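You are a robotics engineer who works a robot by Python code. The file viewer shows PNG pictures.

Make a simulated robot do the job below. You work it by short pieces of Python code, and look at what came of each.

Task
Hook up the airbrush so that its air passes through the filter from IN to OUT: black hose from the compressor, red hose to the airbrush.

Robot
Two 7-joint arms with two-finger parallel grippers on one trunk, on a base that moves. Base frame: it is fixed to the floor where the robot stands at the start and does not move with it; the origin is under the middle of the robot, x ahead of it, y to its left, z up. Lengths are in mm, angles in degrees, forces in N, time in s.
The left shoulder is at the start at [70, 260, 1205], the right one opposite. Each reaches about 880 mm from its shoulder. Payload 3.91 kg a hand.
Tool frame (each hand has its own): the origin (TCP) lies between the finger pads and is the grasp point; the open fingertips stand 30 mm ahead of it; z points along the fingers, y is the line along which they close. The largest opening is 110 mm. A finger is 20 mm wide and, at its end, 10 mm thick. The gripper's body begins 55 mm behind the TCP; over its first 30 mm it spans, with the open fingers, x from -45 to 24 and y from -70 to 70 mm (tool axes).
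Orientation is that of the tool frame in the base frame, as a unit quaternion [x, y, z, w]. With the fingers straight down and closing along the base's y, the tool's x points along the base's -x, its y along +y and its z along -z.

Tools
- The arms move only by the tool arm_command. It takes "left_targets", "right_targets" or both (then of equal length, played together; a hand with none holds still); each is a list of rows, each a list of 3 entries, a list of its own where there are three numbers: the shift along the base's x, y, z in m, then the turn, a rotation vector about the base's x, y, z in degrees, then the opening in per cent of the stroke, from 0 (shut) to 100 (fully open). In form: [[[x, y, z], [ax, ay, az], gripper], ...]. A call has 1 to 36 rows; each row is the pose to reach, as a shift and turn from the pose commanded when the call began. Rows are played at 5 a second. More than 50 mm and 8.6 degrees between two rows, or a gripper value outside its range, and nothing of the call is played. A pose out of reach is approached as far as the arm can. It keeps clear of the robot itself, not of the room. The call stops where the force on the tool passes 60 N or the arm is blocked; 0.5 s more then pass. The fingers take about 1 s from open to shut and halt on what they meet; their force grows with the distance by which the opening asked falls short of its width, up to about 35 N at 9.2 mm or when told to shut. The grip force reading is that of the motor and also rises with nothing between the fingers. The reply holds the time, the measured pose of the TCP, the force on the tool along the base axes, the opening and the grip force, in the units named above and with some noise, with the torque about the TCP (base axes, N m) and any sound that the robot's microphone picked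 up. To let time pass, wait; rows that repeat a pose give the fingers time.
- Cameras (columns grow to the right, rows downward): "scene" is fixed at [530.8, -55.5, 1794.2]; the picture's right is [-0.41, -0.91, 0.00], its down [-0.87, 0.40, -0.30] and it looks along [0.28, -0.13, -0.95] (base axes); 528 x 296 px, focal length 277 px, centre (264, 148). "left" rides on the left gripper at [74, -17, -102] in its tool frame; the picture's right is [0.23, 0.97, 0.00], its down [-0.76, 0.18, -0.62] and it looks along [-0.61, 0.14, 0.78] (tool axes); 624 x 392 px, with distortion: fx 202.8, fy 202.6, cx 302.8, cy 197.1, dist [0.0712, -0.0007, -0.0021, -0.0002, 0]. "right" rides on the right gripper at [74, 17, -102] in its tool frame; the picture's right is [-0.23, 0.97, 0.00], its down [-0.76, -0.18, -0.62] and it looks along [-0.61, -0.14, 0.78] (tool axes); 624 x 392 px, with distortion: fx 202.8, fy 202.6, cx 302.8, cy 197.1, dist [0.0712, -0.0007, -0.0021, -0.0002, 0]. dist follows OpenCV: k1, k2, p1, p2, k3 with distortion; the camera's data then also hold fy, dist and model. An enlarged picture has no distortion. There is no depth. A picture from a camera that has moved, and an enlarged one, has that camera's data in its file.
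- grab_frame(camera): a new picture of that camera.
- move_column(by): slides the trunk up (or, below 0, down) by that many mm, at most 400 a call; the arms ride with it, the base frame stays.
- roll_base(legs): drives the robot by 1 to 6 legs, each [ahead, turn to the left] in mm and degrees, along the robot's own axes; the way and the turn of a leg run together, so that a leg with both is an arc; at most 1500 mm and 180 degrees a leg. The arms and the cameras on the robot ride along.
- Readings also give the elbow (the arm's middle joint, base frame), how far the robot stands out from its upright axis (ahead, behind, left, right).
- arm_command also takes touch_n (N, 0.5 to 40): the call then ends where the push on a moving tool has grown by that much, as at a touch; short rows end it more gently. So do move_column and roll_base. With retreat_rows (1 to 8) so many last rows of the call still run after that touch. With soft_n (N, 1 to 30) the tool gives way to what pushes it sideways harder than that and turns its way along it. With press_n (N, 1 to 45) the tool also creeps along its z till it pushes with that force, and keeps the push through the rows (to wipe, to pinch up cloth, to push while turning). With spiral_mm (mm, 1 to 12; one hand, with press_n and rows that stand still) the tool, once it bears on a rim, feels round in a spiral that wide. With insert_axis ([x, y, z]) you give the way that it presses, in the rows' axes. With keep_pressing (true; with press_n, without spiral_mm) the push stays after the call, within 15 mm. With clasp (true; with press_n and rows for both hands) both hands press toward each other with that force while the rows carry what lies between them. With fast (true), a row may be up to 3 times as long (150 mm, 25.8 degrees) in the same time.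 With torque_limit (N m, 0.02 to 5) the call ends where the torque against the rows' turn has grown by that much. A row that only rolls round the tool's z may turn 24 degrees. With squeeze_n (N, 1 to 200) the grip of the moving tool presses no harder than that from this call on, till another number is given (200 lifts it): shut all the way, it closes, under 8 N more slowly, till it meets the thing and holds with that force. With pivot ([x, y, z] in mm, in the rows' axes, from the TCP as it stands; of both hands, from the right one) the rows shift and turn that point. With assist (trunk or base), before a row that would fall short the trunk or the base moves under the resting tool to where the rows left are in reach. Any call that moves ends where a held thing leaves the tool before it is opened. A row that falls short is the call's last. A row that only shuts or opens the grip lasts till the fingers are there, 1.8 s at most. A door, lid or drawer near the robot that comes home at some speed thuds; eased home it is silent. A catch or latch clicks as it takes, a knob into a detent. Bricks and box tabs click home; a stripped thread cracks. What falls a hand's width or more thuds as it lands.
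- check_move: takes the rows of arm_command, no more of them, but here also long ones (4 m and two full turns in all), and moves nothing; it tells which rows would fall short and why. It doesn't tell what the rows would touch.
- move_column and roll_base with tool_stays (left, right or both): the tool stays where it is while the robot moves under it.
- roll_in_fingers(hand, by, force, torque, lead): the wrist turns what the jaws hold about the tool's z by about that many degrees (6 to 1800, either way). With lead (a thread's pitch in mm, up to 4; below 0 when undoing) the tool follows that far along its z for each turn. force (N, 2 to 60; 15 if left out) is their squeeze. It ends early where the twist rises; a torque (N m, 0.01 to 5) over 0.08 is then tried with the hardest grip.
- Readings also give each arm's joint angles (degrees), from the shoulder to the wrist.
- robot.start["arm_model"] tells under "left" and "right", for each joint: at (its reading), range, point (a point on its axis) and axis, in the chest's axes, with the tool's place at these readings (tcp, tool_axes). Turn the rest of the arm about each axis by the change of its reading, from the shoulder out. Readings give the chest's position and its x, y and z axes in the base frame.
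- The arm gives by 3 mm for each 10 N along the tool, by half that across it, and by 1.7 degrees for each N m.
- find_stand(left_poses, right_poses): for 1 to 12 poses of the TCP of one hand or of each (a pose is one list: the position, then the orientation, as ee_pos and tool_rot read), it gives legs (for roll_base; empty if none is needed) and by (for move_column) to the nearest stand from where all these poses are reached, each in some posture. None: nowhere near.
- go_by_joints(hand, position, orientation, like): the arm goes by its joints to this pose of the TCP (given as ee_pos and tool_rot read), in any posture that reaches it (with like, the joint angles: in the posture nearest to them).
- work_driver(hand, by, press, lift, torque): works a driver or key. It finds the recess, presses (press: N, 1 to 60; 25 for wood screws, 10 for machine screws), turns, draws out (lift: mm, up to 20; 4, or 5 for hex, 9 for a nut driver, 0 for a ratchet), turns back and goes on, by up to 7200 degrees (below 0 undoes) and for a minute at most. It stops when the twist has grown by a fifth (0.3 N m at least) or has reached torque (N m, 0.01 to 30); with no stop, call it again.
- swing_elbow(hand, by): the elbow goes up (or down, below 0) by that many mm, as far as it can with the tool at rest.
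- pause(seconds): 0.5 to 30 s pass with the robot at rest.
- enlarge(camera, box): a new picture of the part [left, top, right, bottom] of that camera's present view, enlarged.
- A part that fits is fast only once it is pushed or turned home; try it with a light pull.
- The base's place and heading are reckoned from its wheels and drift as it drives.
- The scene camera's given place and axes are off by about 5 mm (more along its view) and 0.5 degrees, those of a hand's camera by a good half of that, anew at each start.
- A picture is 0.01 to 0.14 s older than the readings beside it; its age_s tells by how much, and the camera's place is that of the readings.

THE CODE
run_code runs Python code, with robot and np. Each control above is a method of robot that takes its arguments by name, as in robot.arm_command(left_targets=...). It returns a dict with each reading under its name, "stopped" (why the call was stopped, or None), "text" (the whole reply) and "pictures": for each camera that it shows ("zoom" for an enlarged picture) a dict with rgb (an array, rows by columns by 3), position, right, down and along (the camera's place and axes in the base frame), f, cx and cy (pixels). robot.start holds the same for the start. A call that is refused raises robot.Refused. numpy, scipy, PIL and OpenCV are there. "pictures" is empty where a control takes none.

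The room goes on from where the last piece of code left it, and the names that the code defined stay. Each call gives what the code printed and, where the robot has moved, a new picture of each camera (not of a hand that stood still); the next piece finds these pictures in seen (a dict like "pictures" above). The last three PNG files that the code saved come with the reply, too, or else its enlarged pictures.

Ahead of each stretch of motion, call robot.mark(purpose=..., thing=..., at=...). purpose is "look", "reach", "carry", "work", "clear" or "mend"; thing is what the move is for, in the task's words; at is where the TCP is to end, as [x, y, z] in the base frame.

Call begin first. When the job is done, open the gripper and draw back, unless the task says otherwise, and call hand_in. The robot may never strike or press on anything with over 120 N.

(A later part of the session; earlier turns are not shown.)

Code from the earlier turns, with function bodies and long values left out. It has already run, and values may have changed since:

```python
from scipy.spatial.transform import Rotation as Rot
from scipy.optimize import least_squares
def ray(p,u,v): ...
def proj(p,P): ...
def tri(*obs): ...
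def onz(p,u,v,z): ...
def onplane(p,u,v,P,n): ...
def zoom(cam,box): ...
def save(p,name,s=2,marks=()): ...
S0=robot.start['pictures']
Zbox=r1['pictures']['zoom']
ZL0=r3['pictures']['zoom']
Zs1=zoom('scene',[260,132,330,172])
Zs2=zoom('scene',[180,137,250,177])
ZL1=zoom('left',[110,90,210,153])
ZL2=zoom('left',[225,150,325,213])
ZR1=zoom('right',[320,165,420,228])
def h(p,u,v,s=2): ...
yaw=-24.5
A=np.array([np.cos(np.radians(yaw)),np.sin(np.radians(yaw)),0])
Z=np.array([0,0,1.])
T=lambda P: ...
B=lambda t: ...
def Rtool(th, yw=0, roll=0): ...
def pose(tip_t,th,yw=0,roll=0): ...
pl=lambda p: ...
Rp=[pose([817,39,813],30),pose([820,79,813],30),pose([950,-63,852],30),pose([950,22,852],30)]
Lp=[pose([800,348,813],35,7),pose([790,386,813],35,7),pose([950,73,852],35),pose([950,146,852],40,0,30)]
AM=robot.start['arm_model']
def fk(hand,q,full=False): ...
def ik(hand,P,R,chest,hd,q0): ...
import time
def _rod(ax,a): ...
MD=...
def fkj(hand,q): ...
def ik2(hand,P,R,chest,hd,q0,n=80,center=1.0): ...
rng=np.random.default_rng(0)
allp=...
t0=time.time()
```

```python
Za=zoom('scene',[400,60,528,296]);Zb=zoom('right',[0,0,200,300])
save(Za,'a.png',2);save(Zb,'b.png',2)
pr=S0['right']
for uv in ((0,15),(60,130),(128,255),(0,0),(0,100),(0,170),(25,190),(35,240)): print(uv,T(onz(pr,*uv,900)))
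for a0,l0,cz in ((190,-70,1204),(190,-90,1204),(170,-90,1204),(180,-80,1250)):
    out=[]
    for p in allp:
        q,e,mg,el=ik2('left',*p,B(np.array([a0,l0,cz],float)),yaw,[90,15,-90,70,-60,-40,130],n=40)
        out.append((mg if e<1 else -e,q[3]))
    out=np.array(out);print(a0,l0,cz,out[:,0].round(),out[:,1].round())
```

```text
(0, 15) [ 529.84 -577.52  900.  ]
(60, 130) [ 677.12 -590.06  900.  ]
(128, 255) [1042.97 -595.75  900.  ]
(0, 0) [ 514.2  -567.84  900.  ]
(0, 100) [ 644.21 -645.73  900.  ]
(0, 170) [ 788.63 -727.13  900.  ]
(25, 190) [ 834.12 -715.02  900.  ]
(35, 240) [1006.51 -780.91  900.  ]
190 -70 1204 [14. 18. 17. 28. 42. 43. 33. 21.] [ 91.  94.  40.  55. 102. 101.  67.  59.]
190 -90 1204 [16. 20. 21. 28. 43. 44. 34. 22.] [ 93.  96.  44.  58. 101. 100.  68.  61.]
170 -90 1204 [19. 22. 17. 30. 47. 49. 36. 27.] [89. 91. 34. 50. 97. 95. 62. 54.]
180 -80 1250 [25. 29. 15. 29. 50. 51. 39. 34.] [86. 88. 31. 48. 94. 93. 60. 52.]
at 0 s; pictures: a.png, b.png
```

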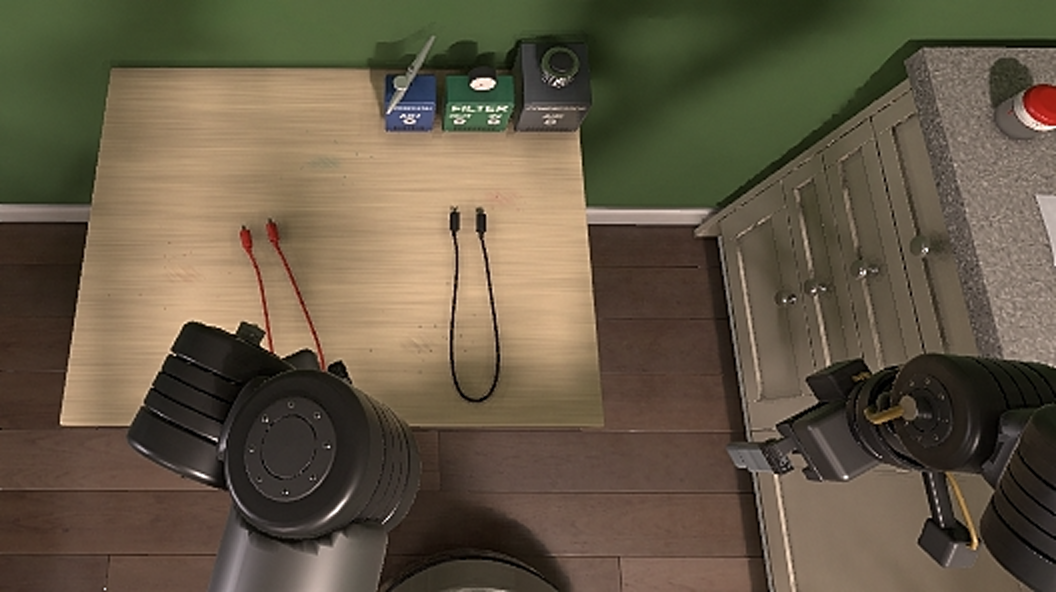

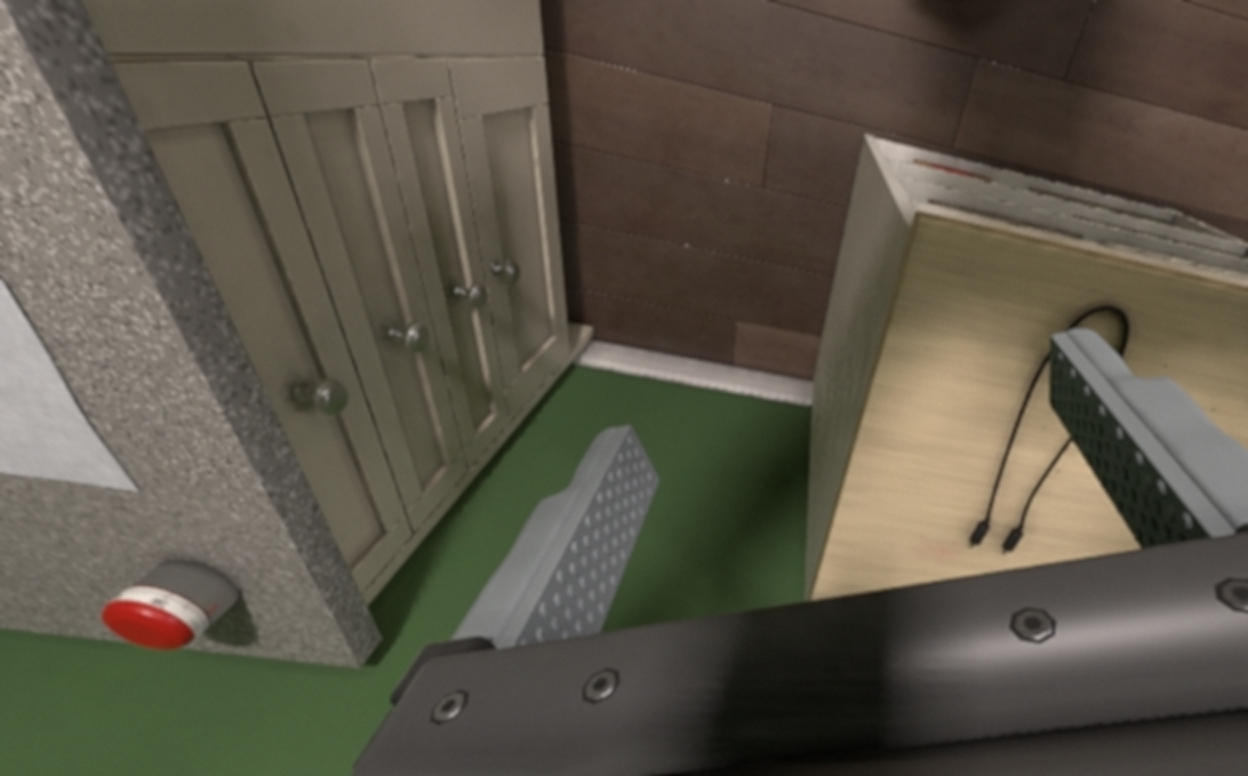

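```python
goal=B(np.array([178,-75,0.]));x0,y0,h0=robot.start['robot x, y, heading']
d=goal[:2]-[x0,y0];hd=np.degrees(np.arctan2(d[1],d[0]))
legs=[[0,float(hd-h0)],[float(np.linalg.norm(d)),0],[0,float(yaw-hd)]];print(legs)
endp=goal+B(np.array([593.,24,1213]))
robot.mark(purpose='reach',thing='black hose',at=[float(v) for v in endp])
r=robot.roll_base(legs=legs);print(r['text'])
```

```text
[[0, -47.16101152107765], [193.08439641105937, 0], [0, 22.26101152107765]]
time_s: 5.6
left_ee_pos: [684.4, -362.9, 1211.8]
left_tool_rot: [0.21, 0.978, 0.0, 0.0]
left_force: [-0.4, 0.5, 0.3]
left_torque: [0.01, -0.03, 0.02]
left_gripper_width: 109.7
left_gripper_force: 0.1
left_joint angles: [129.7, -17.8, -137.7, 43.6, -83.3, 68.0, 137.8]
left_elbow: [509.7, -176.1, 1411.8]
right_ee_pos: [330.9, -665.4, 1167.2]
right_tool_rot: [0.211, 0.977, 0.0, 0.0]
right_force: [-0.3, 0.1, 0.2]
right_torque: [0.01, 0.03, 0.03]
right_gripper_width: 110.0
right_gripper_force: 0.1
right_joint angles: [-14.5, 138.6, 24.5, 122.7, -62.3, 39.2, 150.1]
right_elbow: [81.7, -671.7, 1481.9]
trunk travel left (down, up): [-715.0, 225.0]
robot x, y, heading: [131.2, -142.6, -24.4]
stands out: [646.0, 284.0, 331.0, 583.0]
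chest position: [133.6, -143.5, 1205.3]
chest axes: [[0.9112, -0.4119, 0.0002], [0.4119, 0.9112, 0.0006], [-0.0004, -0.0005, 1.0]]
at 6 s; pictures: scene, right, left
```

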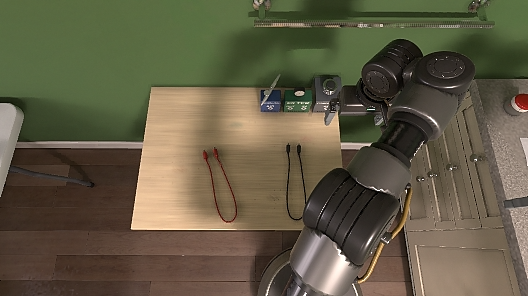

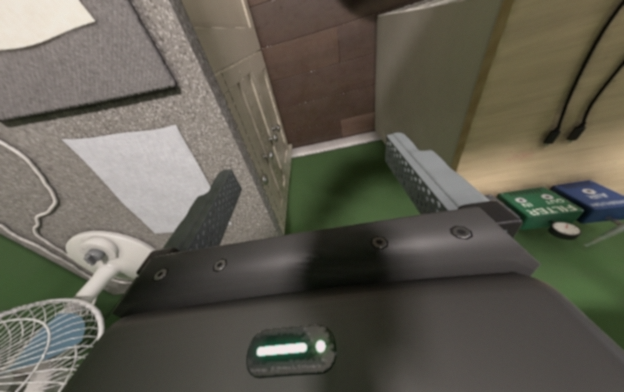

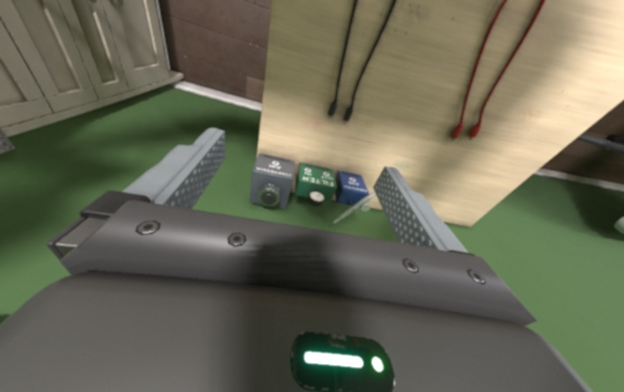

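```python
S1=dict(seen)
L1a=zoom('left',[245,145,385,233]);L1b=zoom('left',[290,85,394,150]);R1a=zoom('right',[484,165,624,253]);R1b=zoom('right',[500,95,604,160])
L1c=zoom('left',[410,95,514,160])
save(L1a,'a.png');save(L1b,'b.png');save(R1a,'c.png')
```

```text
at 6 s; pictures: a.png, b.png, c.png
```

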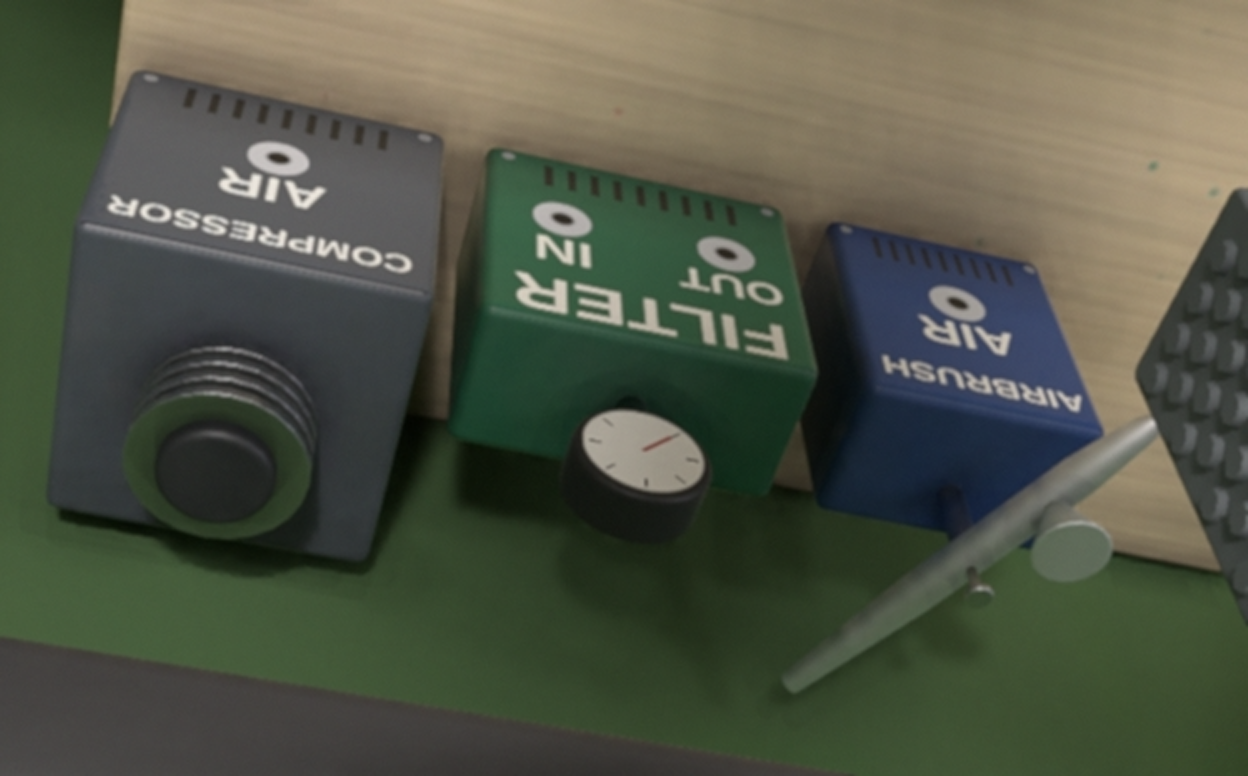

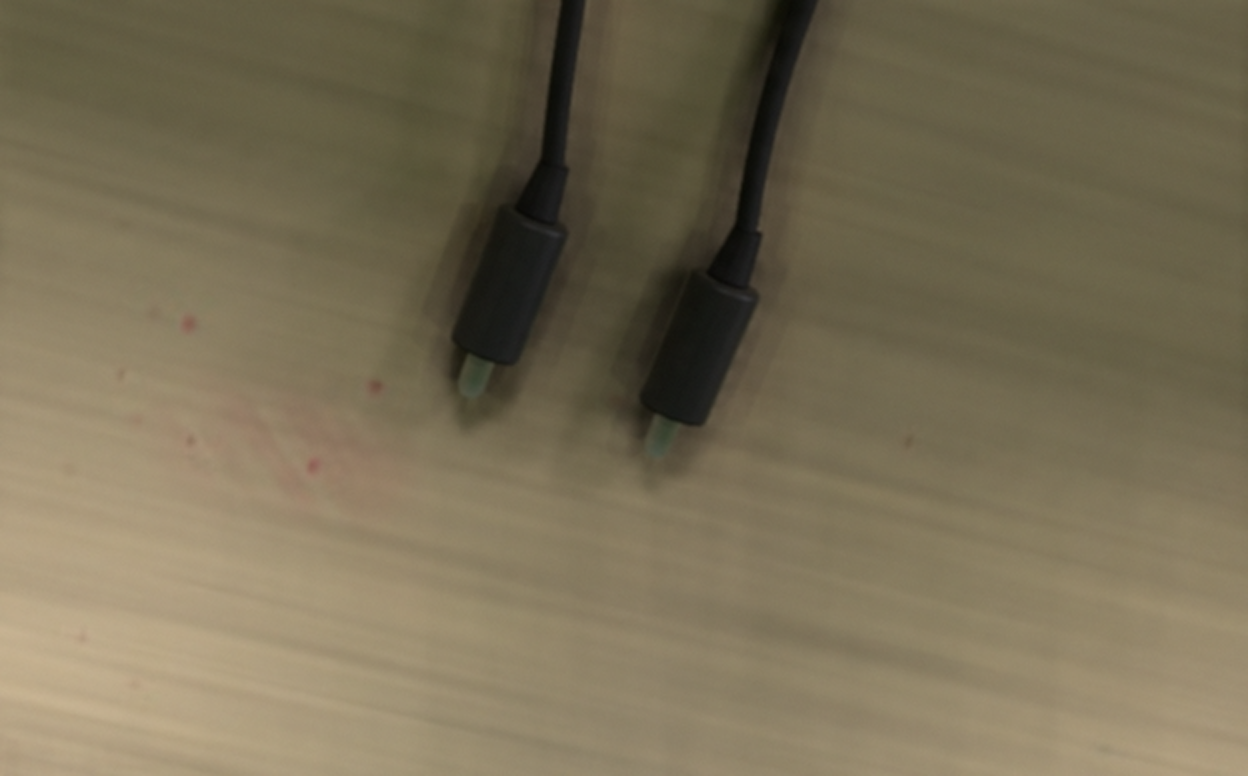

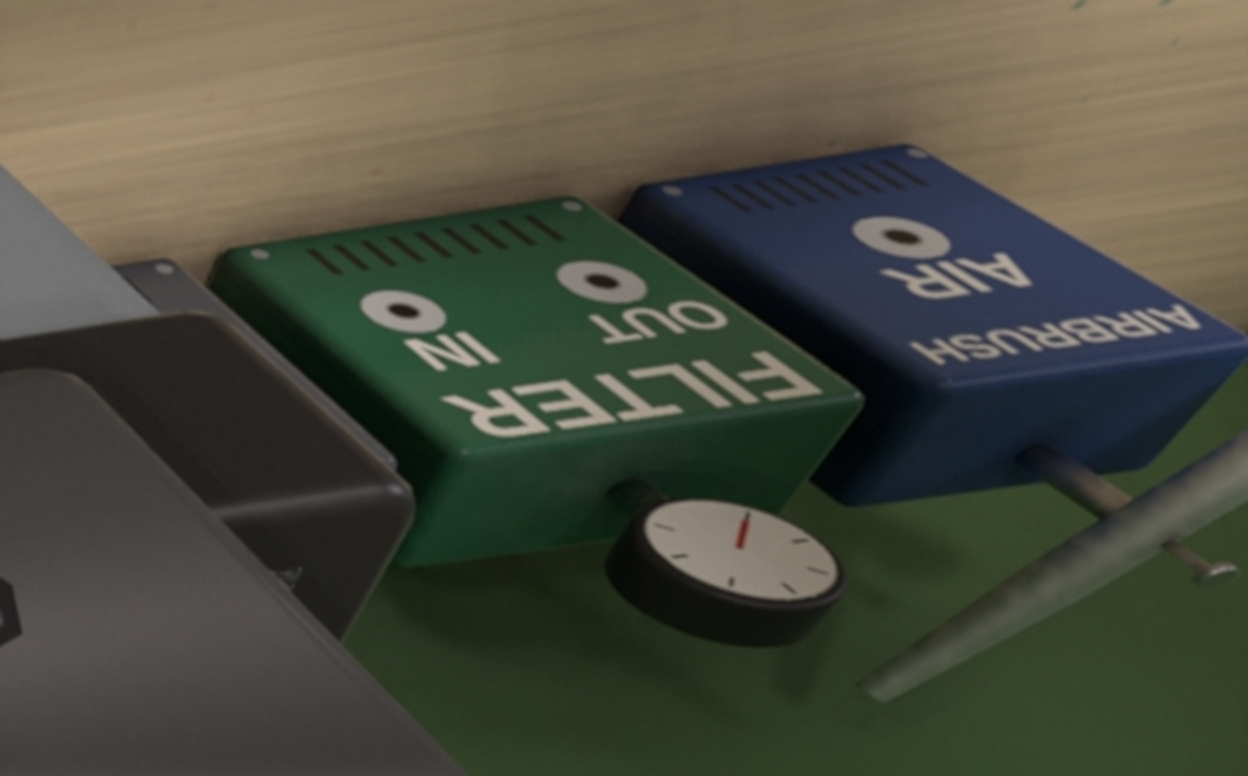

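```python
save(R1b,'a.png');save(L1c,'b.png')
Sg=zoom('scene',[305,35,485,136]);save(Sg,'c.png')
```

```text
at 6 s; pictures: a.png, b.png, c.png
```

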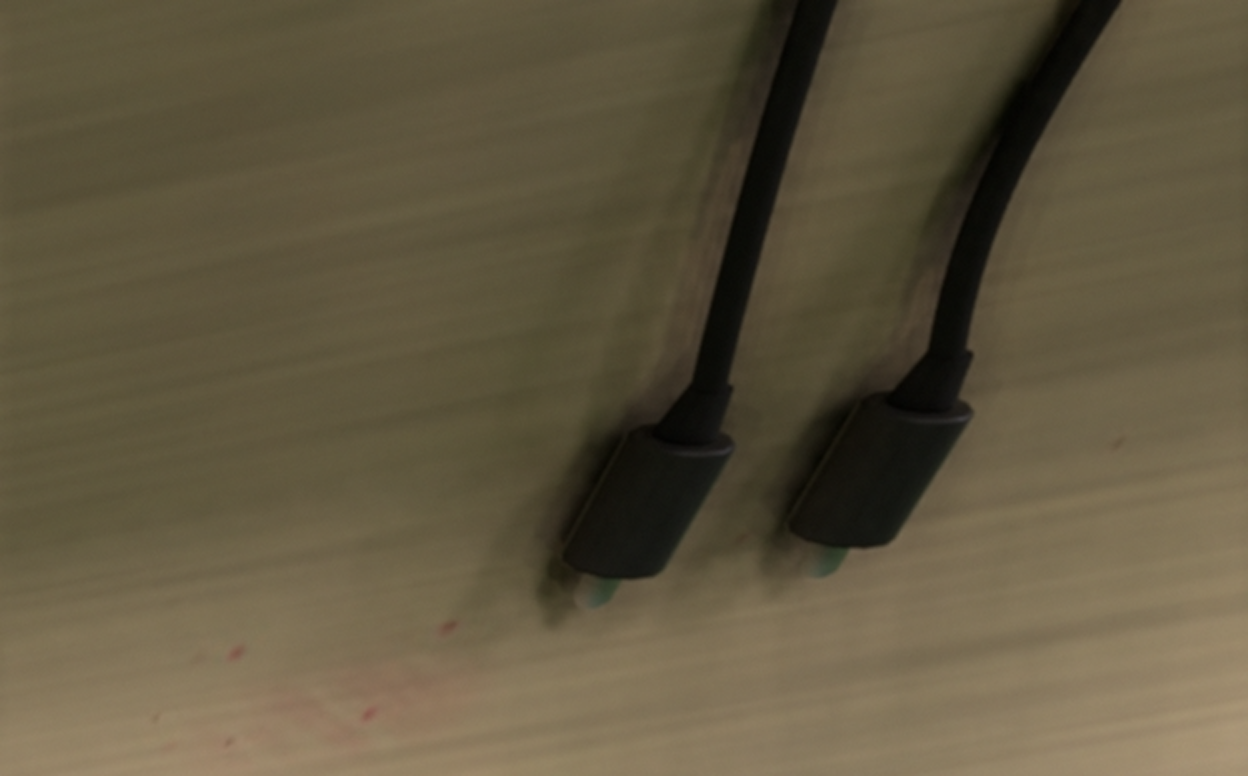

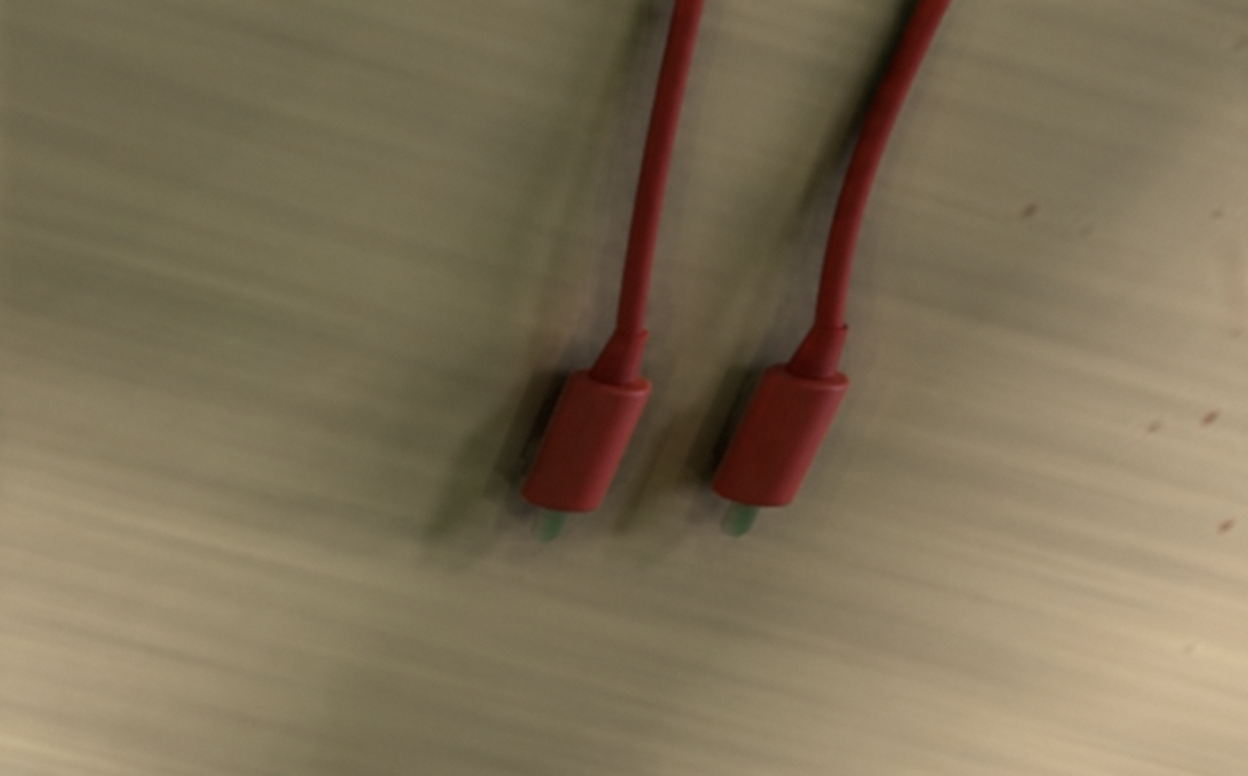

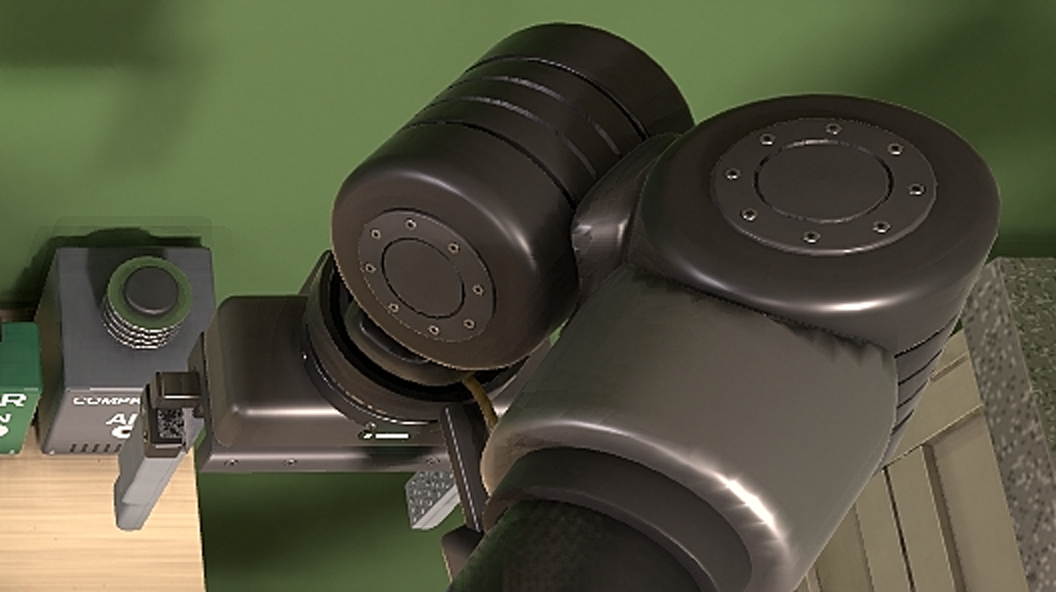

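```python
OBS=[]  # (name, cam, shot, pic, u, v, sigma_px)
def add(cam,shot,p,s=2,sig=1.0,**pts):
    for n,(u,v) in pts.items(): OBS.append((n,cam,shot,p,(u+.5)/s-.5,(v+.5)/s-.5,sig))
add('scene','sc',Zs1,p1=(804,173),p2=(651,161),p3=(678,95),p4=(227,217),p5=(778,91))
add('scene','sc',Zs2,q1=(287,470),q2=(15,367),q3=(56,350))
add('scene','sc',Zbox,sC=(765,430),sI=(540,429),sO=(407,429),sA=(211,428),c1=(855,466),c2=(640,465),f1=(572,465),f2=(356,464),a1=(289,464),a2=(126,464),g1=(61,567),p6=(493,517))
add('scene','sc',Zbox,sig=2.5,noz=(125,397),tail=(305,93),cup=(177,275),trig=(216,217))
add('left','l0',ZL1,p1=(160,247),p2=(376,384),p3=(314,433),p4=(944,641),p5=(172,358))
add('left','l0',ZL2,q1=(884,341),q2=(1042,551),q3=(1001,543))
add('left','l0',ZL0,s=1,sC=(217,138),sI=(336,195),c1=(188,91),c2=(307,150),f1=(339,166))
add('right','r0',ZR1,p1=(247,550),p2=(392,581),p3=(340,629),p4=(817,601),p5=(242,617))
add('left','l1',L1a,sC=(279,158),sI=(563,218),sO=(726,253),sA=(957,302),c1=(151,78),c2=(425,138),f1=(508,156),f2=(768,212),a1=(846,230),a2=(1029,269),g1=(1153,166),p6=(618,111))
add('left','l1',L1a,sig=2.5,noz=(1155,423),tail=(789,686),cup=(1072,551),trig=(981,595))
add('left','l1',L1b,p1=(189,323),p2=(376,386),p3=(313,466),p4=(908,440),p5=(191,441))
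add('left','l1',L1c,q1=(1029,211),q2=(1211,417),q3=(1154,427))
add('right','r1',R1a,sI=(403,311),sO=(602,281),sA=(902,236),c2=(164,268),f1=(260,254),f2=(572,206),a1=(672,190),a2=(918,153),p6=(376,172))
add('right','r1',R1a,sig=2.5,tail=(872,692),trig=(1216,573))
add('right','r1',R1b,p1=(237,653),p2=(449,627),p3=(369,714),p4=(1118,442),p5=(229,742))
add('scene','sc',Zs1,sig=2,b1=(587,250),b2=(429,240));add('left','l0',ZL1,sig=2,b1=(487,347),b2=(694,478));add('right','r0',ZR1,sig=2,b1=(505,535),b2=(654,567))
add('left','l1',L1b,sig=2,b1=(510,285),b2=(700,348));add('right','r1',R1b,sig=2,b1=(648,503),b2=(881,471))
add('scene','sc',Zs2,sig=2,r1=(540,230),r2=(383,268));add('left','l0',ZL2,sig=2,r1=(534,396),r2=(691,447));add('left','l1',L1c,sig=2,r1=(587,440),r2=(781,436))
TOOLOBS=[] # (point in tool frame, pic, tool pos, tool rot, u,v,sig)
FLAT=['p1','p2','p3','p4','p5','p6','q1','q2','q3','g1']
CAL={}
def corr(p,dc,ds=None,ep=None):
    q=dict(p);M=np.c_[p['right'],p['down'],p['along']];U,_,Vt=np.linalg.svd(M);M=U@Vt
    pos=np.array(p['position'],float)+M@dc[:3];M=M@Rot.from_rotvec(np.radians(dc[3:6])).as_matrix()
    if ds is not None: pos=pos+ds[:3];M=Rot.from_rotvec(np.radians(ds[3:])).as_matrix()@M
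    if ep is not None:
        Rz=Rot.from_euler('z',ep[2],degrees=True).as_matrix();pos=Rz@pos+[ep[0],ep[1],0];M=Rz@M
    q['position']=pos;q['right'],q['down'],q['along']=M.T;return q
def BA(verbose=True):
    global CAL,PT,SH,EP
    cams=['scene','left','right'];shots=sorted({o[2] for o in OBS}-{'sc'});names=sorted({o[0] for o in OBS})
    names=[n for n in names if len({o[2] for o in OBS if o[0]==n})>1]
    obs=[o for o in OBS if o[0] in names]
    X0=np.array([tri(*[(o[3],o[4],o[5]) for o in obs if o[0]==n])[0] for n in names])
    ns=len(shots);n0=18+6*ns+4
    groups={}
    for o in obs: groups.setdefault((o[1],o[2],id(o[3])),[]).append(o)
    def un(x): return dict(zip(cams,x[:18].reshape(3,6))),dict(zip(shots,x[18:18+6*ns].reshape(-1,6))),x[n0-4:n0-1],x[n0-1],dict(zip(names,x[n0:].reshape(-1,3)))
    def f(x):
        c,s,ep,zt,P=un(x);r=[]
        for (cam,shot,_),os_ in groups.items():
            q=corr(os_[0][3],c[cam],s.get(shot),ep if shot in('sc','l0','r0') else None)
            for o in os_: r+=list((proj(q,P[o[0]])-[o[4],o[5]])/o[6])
        for pt,p,tp,tR,u,v,sg in TOOLOBS: r+=list((proj(corr(p,c['left']),tp+tR.apply(pt))-[u,v])/sg)
        r+=list(c['scene']/[4,4,7,.4,.4,.4])+list(c['left']/[2,2,3,.25,.25,.25])+list(c['right']/[2,2,3,.25,.25,.25])
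        for k in shots: r+=list(s[k]/[.6,.6,.6,.08,.08,.08])
        r+=list(ep/[8,8,.7])+[(P[n][2]-zt)/.3 for n in FLAT if n in P]
        return np.array(r)
    sol=least_squares(f,np.r_[np.zeros(n0-1),808,X0.ravel()],loss='soft_l1',f_scale=2,max_nfev=30)
    CAL,SH,EP,zt,PT=un(sol.x)
    cov=np.linalg.inv(sol.jac.T@sol.jac);sd=np.sqrt(np.diag(cov))
    if verbose:
        print('rms',np.sqrt(np.mean(sol.fun**2)),'max',abs(sol.fun).max(),'table',zt,sd[n0-1],'ep',EP)
        for i,k in enumerate(cams): print(k,CAL[k],sd[6*i:6*i+6])
        for k in shots: print(k,SH[k])
        for i,n in enumerate(names): print(n,T(PT[n]),sd[n0+3*i:n0+3*i+3])
    return zt
zt=BA()
```

```text
rms 0.26334197666581544 max 1.5618486230629174 table 806.4690965843126 4.522436540288366 ep [ 0.26 -3.34 -0.21]
scene [-0.32  0.45 -5.25  0.22  0.05 -0.04] [3.21 3.32 3.7  0.21 0.19 0.19]
left [-0.71 -0.11  1.7   0.1  -0.14 -0.07] [1.8  1.74 2.45 0.19 0.13 0.14]
right [ 0.29 -0.21 -1.24 -0.15  0.02 -0.1 ] [1.89 1.72 2.36 0.17 0.17 0.16]
l0 [ 0.08 -0.1   0.08 -0.02 -0.01 -0.  ]
l1 [-0.01  0.05 -0.14  0.    0.01 -0.  ]
r0 [-0.06  0.06  0.02  0.01  0.01  0.01]
r1 [ 0.01 -0.03  0.   -0.03 -0.01 -0.  ]
a1 [971.37 107.27 813.78] [4.52 2.41 4.77]
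a2 [971.74 171.16 813.88] [4.76 2.67 4.86]
b1 [819.43  32.9  814.14] [3.36 2.16 4.48]
b2 [821.92  72.65 814.41] [3.47 2.31 4.51]
c1 [ 969.85 -116.69  813.63] [3.95 2.29 4.85]
c2 [970.7  -31.29 813.21] [4.07 2.07 4.61]
cup [977.65 153.01 951.99] [5.16 2.71 5.22]
f1 [970.23  -5.05 814.25] [4.13 2.1  4.62]
f2 [971.19  80.71 813.73] [4.43 2.32 4.74]
g1 [930.5  197.18 806.47] [4.5  2.81 4.53]
noz [947.13 170.76 926.33] [5.08 2.83 5.55]
p1 [842.66 -24.88 806.45] [3.33 1.97 4.51]
p2 [845.79  14.37 806.5 ] [3.44 2.08 4.52]
p3 [864.08   6.56 806.47] [3.52 2.06 4.52]
p4 [831.17 122.9  806.49] [3.65 2.49 4.54]
p5 [864.93 -19.11 806.45] [3.46 1.99 4.52]
p6 [951.31  25.99 806.42] [4.11 2.15 4.54]
q1 [746.6  403.4  806.48] [4.09 4.19 4.53]
q2 [773.28 473.3  806.49] [4.48 4.62 4.53]
q3 [777.77 463.4  806.47] [4.47 4.54 4.53]
r1 [806.12 342.53 814.68] [4.25 3.76 4.72]
r2 [796.08 381.18 814.52] [4.33 4.02 4.71]
sA [970.73 138.72 846.36] [4.55 2.51 4.56]
sC [969.54 -73.88 846.38] [3.96 2.18 4.57]
sI [970.23  12.05 846.09] [4.11 2.12 4.39]
sO [970.35  63.49 846.18] [4.29 2.25 4.47]
tail [1065.28  105.66  928.91] [5.26 2.53 4.29]
trig [1004.2   139.29  944.8 ] [4.86 2.61 4.1 ]
at 6 s; pictures: none, as the robot has not moved
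```

```python
def cp(p,cam='left',shot=None): return corr(p,CAL[cam],SH.get(shot),EP if cam=='scene' else None)
q=cp(L1b,'left','l1');za=zt+7.7
for n,pts in dict(b1=[(534,222),(486,351),(469,398),(554,166)],b2=[(725,284),(674,411),(656,457),(748,231)]).items():
    P=[T(onz(*h(q,*uv),za)) for uv in pts];print(n,np.array(P),np.linalg.norm(P[1]-P[0]),np.linalg.norm(P[2]-P[1]),np.degrees(np.arctan2(*(P[2]-P[0])[1::-1])))
print('dia',np.linalg.norm(onz(*h(q,477,272),za)-onz(*h(q,541,297),za)))
g=robot.grab_frame(camera='left');print(g.keys(),g['text'])
cmdP=np.array(r['left_ee_pos']);cmdR=Rot.from_quat(r['left_tool_rot']);cmdG=100.
last=r
def path(wps,g=None,vmax=40,wmax=6.5,nmin=3,gspan=(0,0.8)):
    # smooth path from the commanded pose through wps [(P,R)], corners rounded
    Ps=[cmdP]+[w[0] for w in wps];Rv=[np.zeros(3)]+[(w[1]*cmdR.inv()).as_rotvec(degrees=True) for w in wps]
    X=np.c_[np.array(Ps)-cmdP,np.array(Rv)]
    if len(X)>2:
        for it in range(4):
            Y=[X[0]]
            for i in range(len(X)-1):
                a,b=X[i],X[i+1]
                if i>0:Y.append(.75*a+.25*b)
                if i<len(X)-2:Y.append(.25*a+.75*b)
            Y.append(X[-1]);X=np.array(Y)
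    dX=np.diff(X,axis=0);ds=np.maximum(np.linalg.norm(dX[:,:3],axis=1)/vmax,np.linalg.norm(dX[:,3:],axis=1)/wmax)+1e-9
    s=np.r_[0,np.cumsum(ds)];n=int(min(36,max(nmin,np.ceil(s[-1]*1.5))))
    t=np.arange(1,n+1)/n;u=(3*t**2-2*t**3)*s[-1]
    rows=[]
    for ti,ui in zip(t,u):
        x=[np.interp(ui,s,X[:,k]) for k in range(6)]
        gg=cmdG if g is None else cmdG+(g-cmdG)*np.clip((ti-gspan[0])/(gspan[1]-gspan[0]),0,1)
        rows.append([[float(v/1000) for v in x[:3]],[float(v) for v in x[3:]],float(gg)])
    return rows
def play(rows,**kw):
    global cmdP,cmdR,cmdG,last
    r=robot.arm_command(left_targets=rows,**kw);last=r
    cmdP=cmdP+np.array(rows[-1][0])*1000;cmdR=Rot.from_rotvec(rows[-1][1],degrees=True)*cmdR;cmdG=rows[-1][2]
    mP=np.array(r['left_ee_pos']);mR=Rot.from_quat(r['left_tool_rot'])
    print('stopped:',r['stopped'],'| tip',T(mP+mR.apply([0,0,30])),'err',T(mP-cmdP),T((mR*cmdR.inv()).as_rotvec(degrees=True)),'F',T(np.array(r['left_force'])),'w',r['left_gripper_width'],r['left_gripper_force'],'q',r['left_joint angles'])
    known=('time_s','left_','right_','trunk','robot x','stands','chest')
    ex=[l for l in r['text'].split('\n') if not l.startswith(known)]
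    if ex:print(ex)
    if r['stopped'] or any(k in kw for k in('press_n','soft_n')): cmdP,cmdR=mP,mR
    return r
pre=pose([795,33,875],35,0)
rows=path([pre],g=30)
print(len(rows),robot.check_move(left_targets=rows)['text'])
```

```text
b1 [[807.38  33.87 814.17]
 [832.16  32.38 814.17]
 [841.56  31.92 814.17]
 [797.13  34.33 814.17]] 24.8197336565142 9.409068925543727 -3.26898997058291
b2 [[809.59  73.3  814.17]
 [834.58  72.34 814.17]
 [844.    72.07 814.17]
 [799.53  74.   814.17]] 25.008824361460757 9.426634662189777 -2.0529272424515543
dia 13.54659197190415
dict_keys(['stopped', 'text', 'taken', 'pictures']) taken
13 every row is in reach
at 6 s; pictures: scene
```

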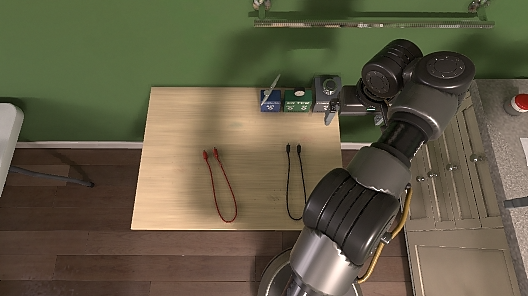

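```python
pre=pose([800,34,868],35,-3)
robot.mark(purpose='reach',thing='black hose, compressor end',at=[float(v) for v in pose([820,33,813.5],35,-3)[0]])
r=play(path([pre],g=29));R2=r
```

```text
stopped: None | tip [798.27  32.33 868.68] err [-1.66 -1.67  0.73] [ 0.07  0.16 -0.12] F [-0.42 -0.52  0.7 ] w 31.9 0.0 q [93.6, 15.1, -113.0, 100.5, -61.8, -35.0, 169.5]
["left joints allow a turn about the tool's z of: [350.0, -10.0]"]
at 9 s; pictures: scene, left
```

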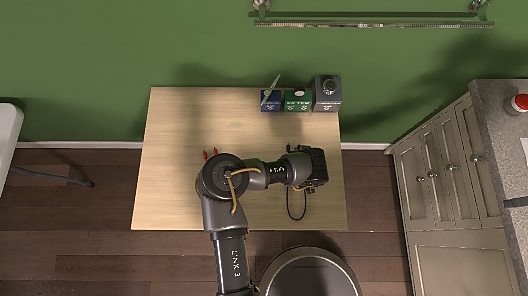

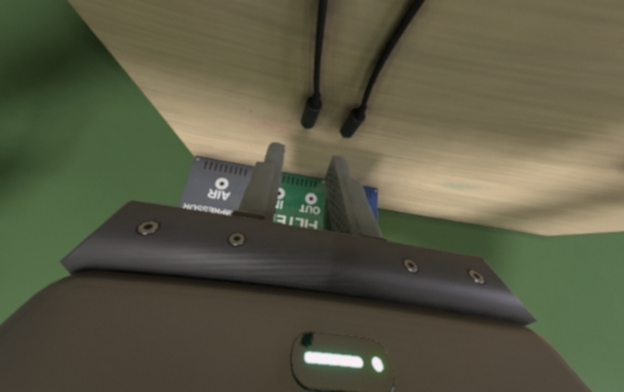

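```python
L2a=zoom('left',[240,80,384,170]);L2b=zoom('left',[175,135,335,235]);L2c=zoom('left',[260,130,400,218])
save(L2a,'a.png');save(L2b,'b.png');save(L2c,'c.png')
print(L2a['position'],seen['left']['position'],L2b['position'])
for p in (L2a,L2b,L2c):
    q=cp(p);print({n:(proj(q,PT[n])*2+.5).round() for n in PT if 0<proj(q,PT[n])[0]<624 and 0<proj(q,PT[n])[1]<390})
```

```text
[ 611.6 -253.4  936.5] [ 611.6 -253.4  936.5] [ 611.6 -253.4  936.5]
{'b1': array([596., 334.]), 'b2': array([954., 423.]), 'p1': array([ 81., 309.]), 'p2': array([416., 391.]), 'p3': array([347., 466.]), 'p5': array([147., 432.]), 'p6': array([444., 768.])}
{'c1': array([172., 215.]), 'c2': array([604., 289.]), 'f1': array([731., 314.]), 'f2': array([1138.,  384.]), 'p6': array([894., 269.]), 'sC': array([350., 404.]), 'sI': array([789., 475.]), 'sO': array([1040.,  516.])}
{'a1': array([701., 505.]), 'a2': array([1025.,  562.]), 'f1': array([100., 402.]), 'f2': array([562., 480.]), 'p3': array([186.,  43.]), 'p4': array([1200.,   72.]), 'p6': array([285., 350.]), 'sA': array([854., 699.]), 'sI': array([165., 584.]), 'sO': array([451., 631.])}
at 9 s; pictures: a.png, b.png, c.png
```

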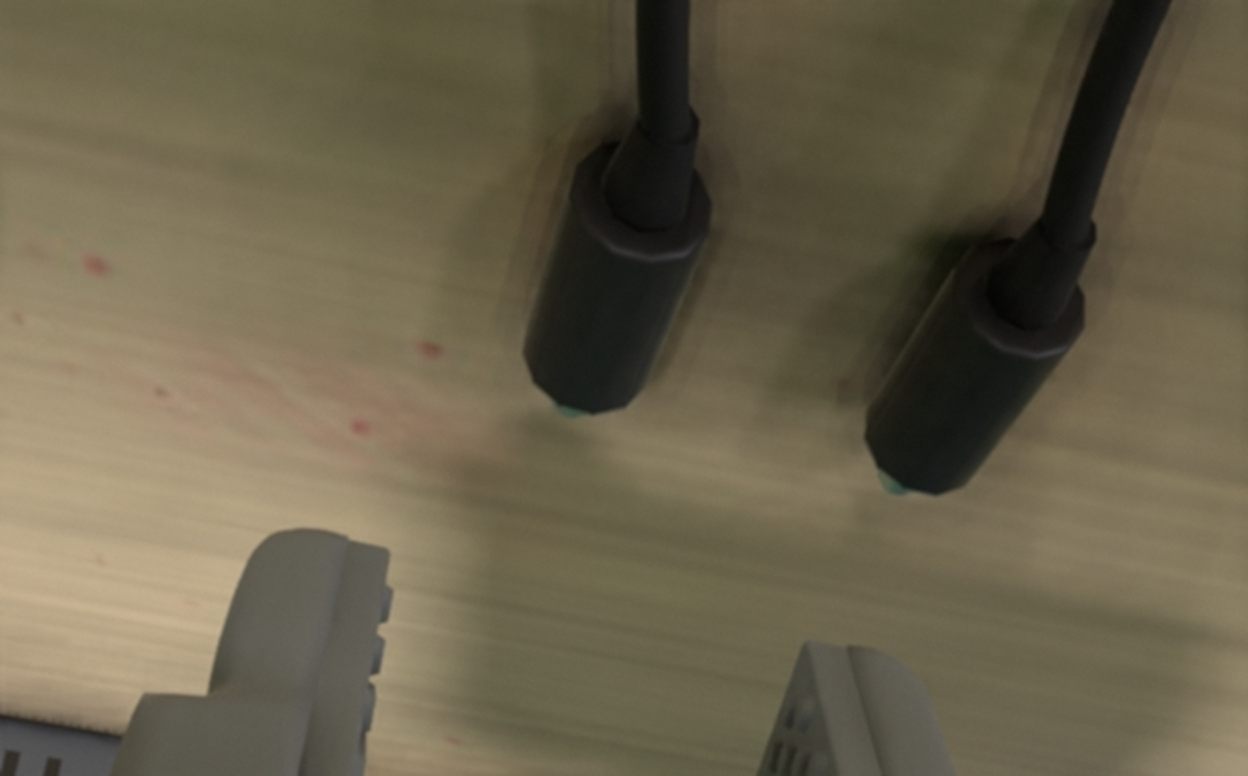

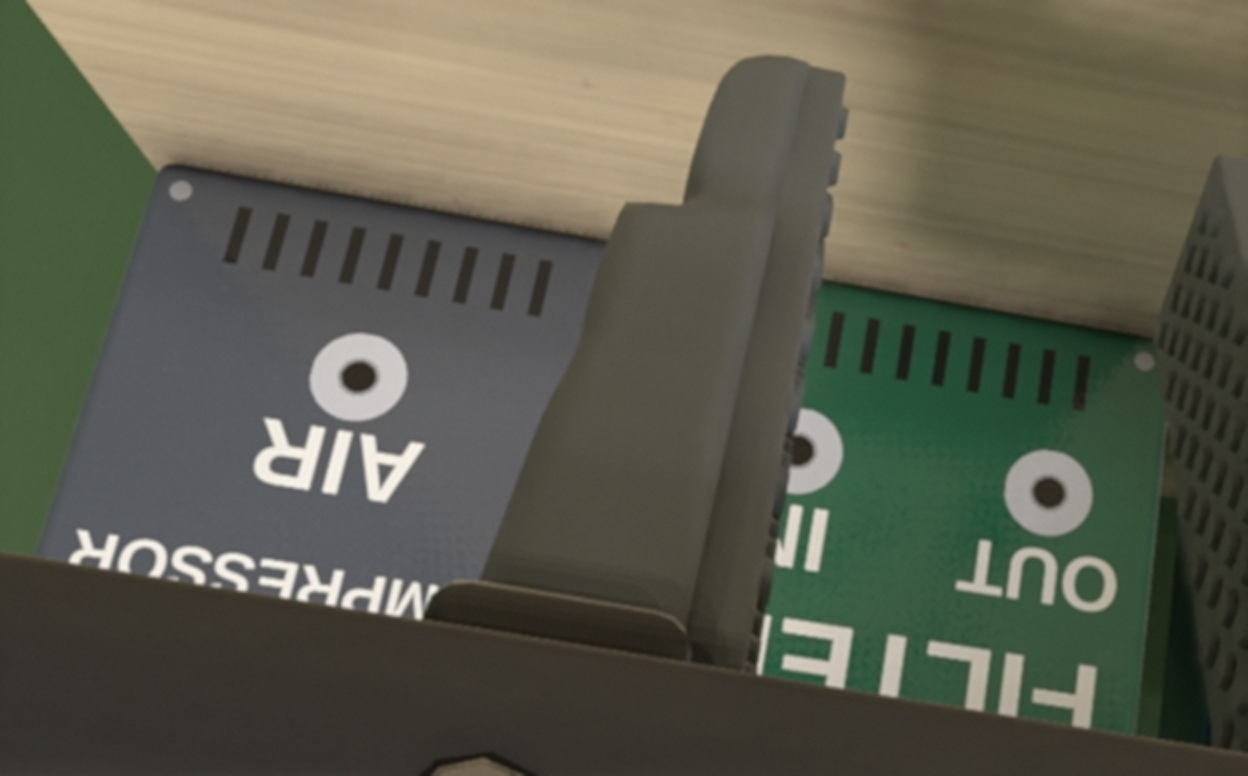

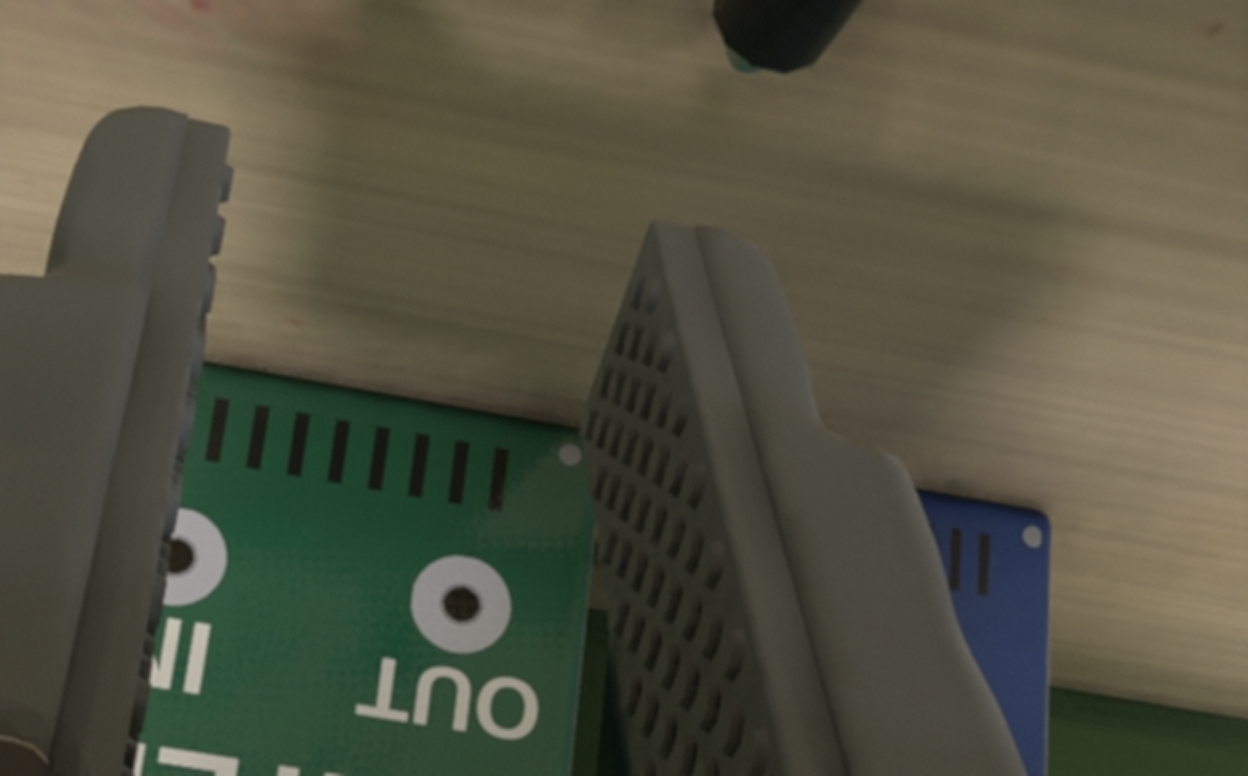

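```python
add('left','l2',L2a,p1=(97,265),p2=(431,350),p3=(360,427),p5=(160,392),p6=(455,741))
add('left','l2',L2a,sig=3,b1=(612,280),b2=(973,372))
add('left','l2',L2b,c1=(180,190),sC=(358,376),sI=(798,451),sO=(1048,492),f2=(1144,361))
add('left','l2',L2c,a2=(1031,537),p4=(1215,29))
zt=BA()
def toolcam(p,r,cal=True):
    q=corr(p,CAL['left']) if cal else dict(p);R=Rot.from_quat(r['left_tool_rot']).inv();P=np.array(r['left_ee_pos'])
    q['position']=R.apply(q['position']-P)
    for k in('right','down','along'):q[k]=R.apply(q[k])
    return q
for cal in (False,True):
    q=toolcam(L2a,R2,cal);print(q['position'],q['right'],q['down'],q['along'])
    print(onz(*h(q,390,549),30),onz(*h(q,805,642),30),onz(*h(toolcam(L2c,R2,cal),582,425),30))
    q=toolcam(S0['left'],robot.start,cal);print(q['position'])
```

```text
rms 0.290402301371345 max 1.6233386297135326 table 800.1734292500549 1.603178557923037 ep [-0.24 -0.7  -0.24]
scene [-0.83 -0.14 -6.76  0.29 -0.01 -0.08] [3.21 3.29 2.85 0.19 0.18 0.16]
left [ 0.05  0.82  4.62  0.16 -0.11 -0.09] [1.68 1.43 1.81 0.13 0.12 0.12]
right [-0.79 -0.98  0.06 -0.15 -0.05 -0.14] [1.77 1.69 2.23 0.15 0.14 0.14]
l0 [ 0.06 -0.07  0.1  -0.02 -0.01 -0.01]
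l1 [-0.02  0.14 -0.23  0.    0.02 -0.02]
l2 [ 0.08 -0.05  0.14 -0.01  0.01  0.02]
r0 [-0.06  0.05 -0.02  0.01  0.01  0.01]
r1 [-0.06 -0.08 -0.04 -0.03 -0.01 -0.  ]
a1 [975.25 110.15 807.41] [1.8  2.08 1.87]
a2 [975.49 174.2  807.81] [1.82 2.18 1.73]
b1 [821.94  35.11 807.71] [1.7  1.87 1.68]
b2 [824.48  75.32 807.93] [1.71 1.94 1.68]
c1 [ 973.6  -115.67  807.51] [1.68 1.85 1.75]
c2 [974.55 -29.57 806.95] [1.73 1.85 1.75]
cup [981.46 156.14 947.  ] [3.36 2.35 4.06]
f1 [974.08  -3.12 807.98] [1.73 1.88 1.75]
f2 [974.94  83.17 807.61] [1.75 2.   1.7 ]
g1 [933.96 200.79 800.17] [1.85 2.25 1.63]
noz [950.77 174.08 921.05] [3.34 2.42 4.36]
p1 [845.43 -23.08 800.15] [1.63 1.77 1.6 ]
p2 [848.59  16.47 800.23] [1.64 1.83 1.6 ]
p3 [867.01   8.57 800.18] [1.64 1.83 1.61]
p4 [833.83 125.88 800.18] [1.68 2.02 1.61]
p5 [867.87 -17.32 800.16] [1.63 1.79 1.61]
p6 [955.07  28.37 800.09] [1.74 1.91 1.62]
q1 [748.46 408.76 800.19] [2.06 2.69 1.63]
q2 [775.35 479.25 800.2 ] [2.17 2.88 1.63]
q3 [779.87 469.27 800.18] [2.15 2.85 1.63]
r1 [808.51 347.38 808.44] [2.11 2.6  2.23]
r2 [798.37 386.35 808.3 ] [2.16 2.71 2.21]
sA [974.59 141.85 840.28] [1.76 2.13 1.8 ]
sC [973.57 -72.71 840.  ] [1.64 1.84 1.66]
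sI [974.09  14.24 840.16] [1.66 1.89 1.62]
sO [974.19  65.99 840.16] [1.69 1.97 1.63]
tail [1069.85  108.47  923.62] [2.54 2.26 2.2 ]
trig [1008.25  142.35  939.66] [2.32 2.28 2.04]
[  72.82  -16.63 -103.34] [ 0.23  0.97 -0.  ] [-0.76  0.18 -0.62] [-0.61  0.14  0.78]
[ 11.73 -14.85  30.  ] [11.45 19.96 30.  ] [-8.77 20.22 30.  ]
[  73.5   -17.61 -102.66]
[  69.4   -15.77 -100.25] [0.23 0.97 0.  ] [-0.76  0.18 -0.62] [-0.61  0.14  0.78]
[ 10.08 -14.43  30.  ] [ 9.85 19.5  30.  ] [-9.83 19.75 30.  ]
[ 70.08 -16.75 -99.56]
at 9 s; pictures: none, as the robot has not moved
```

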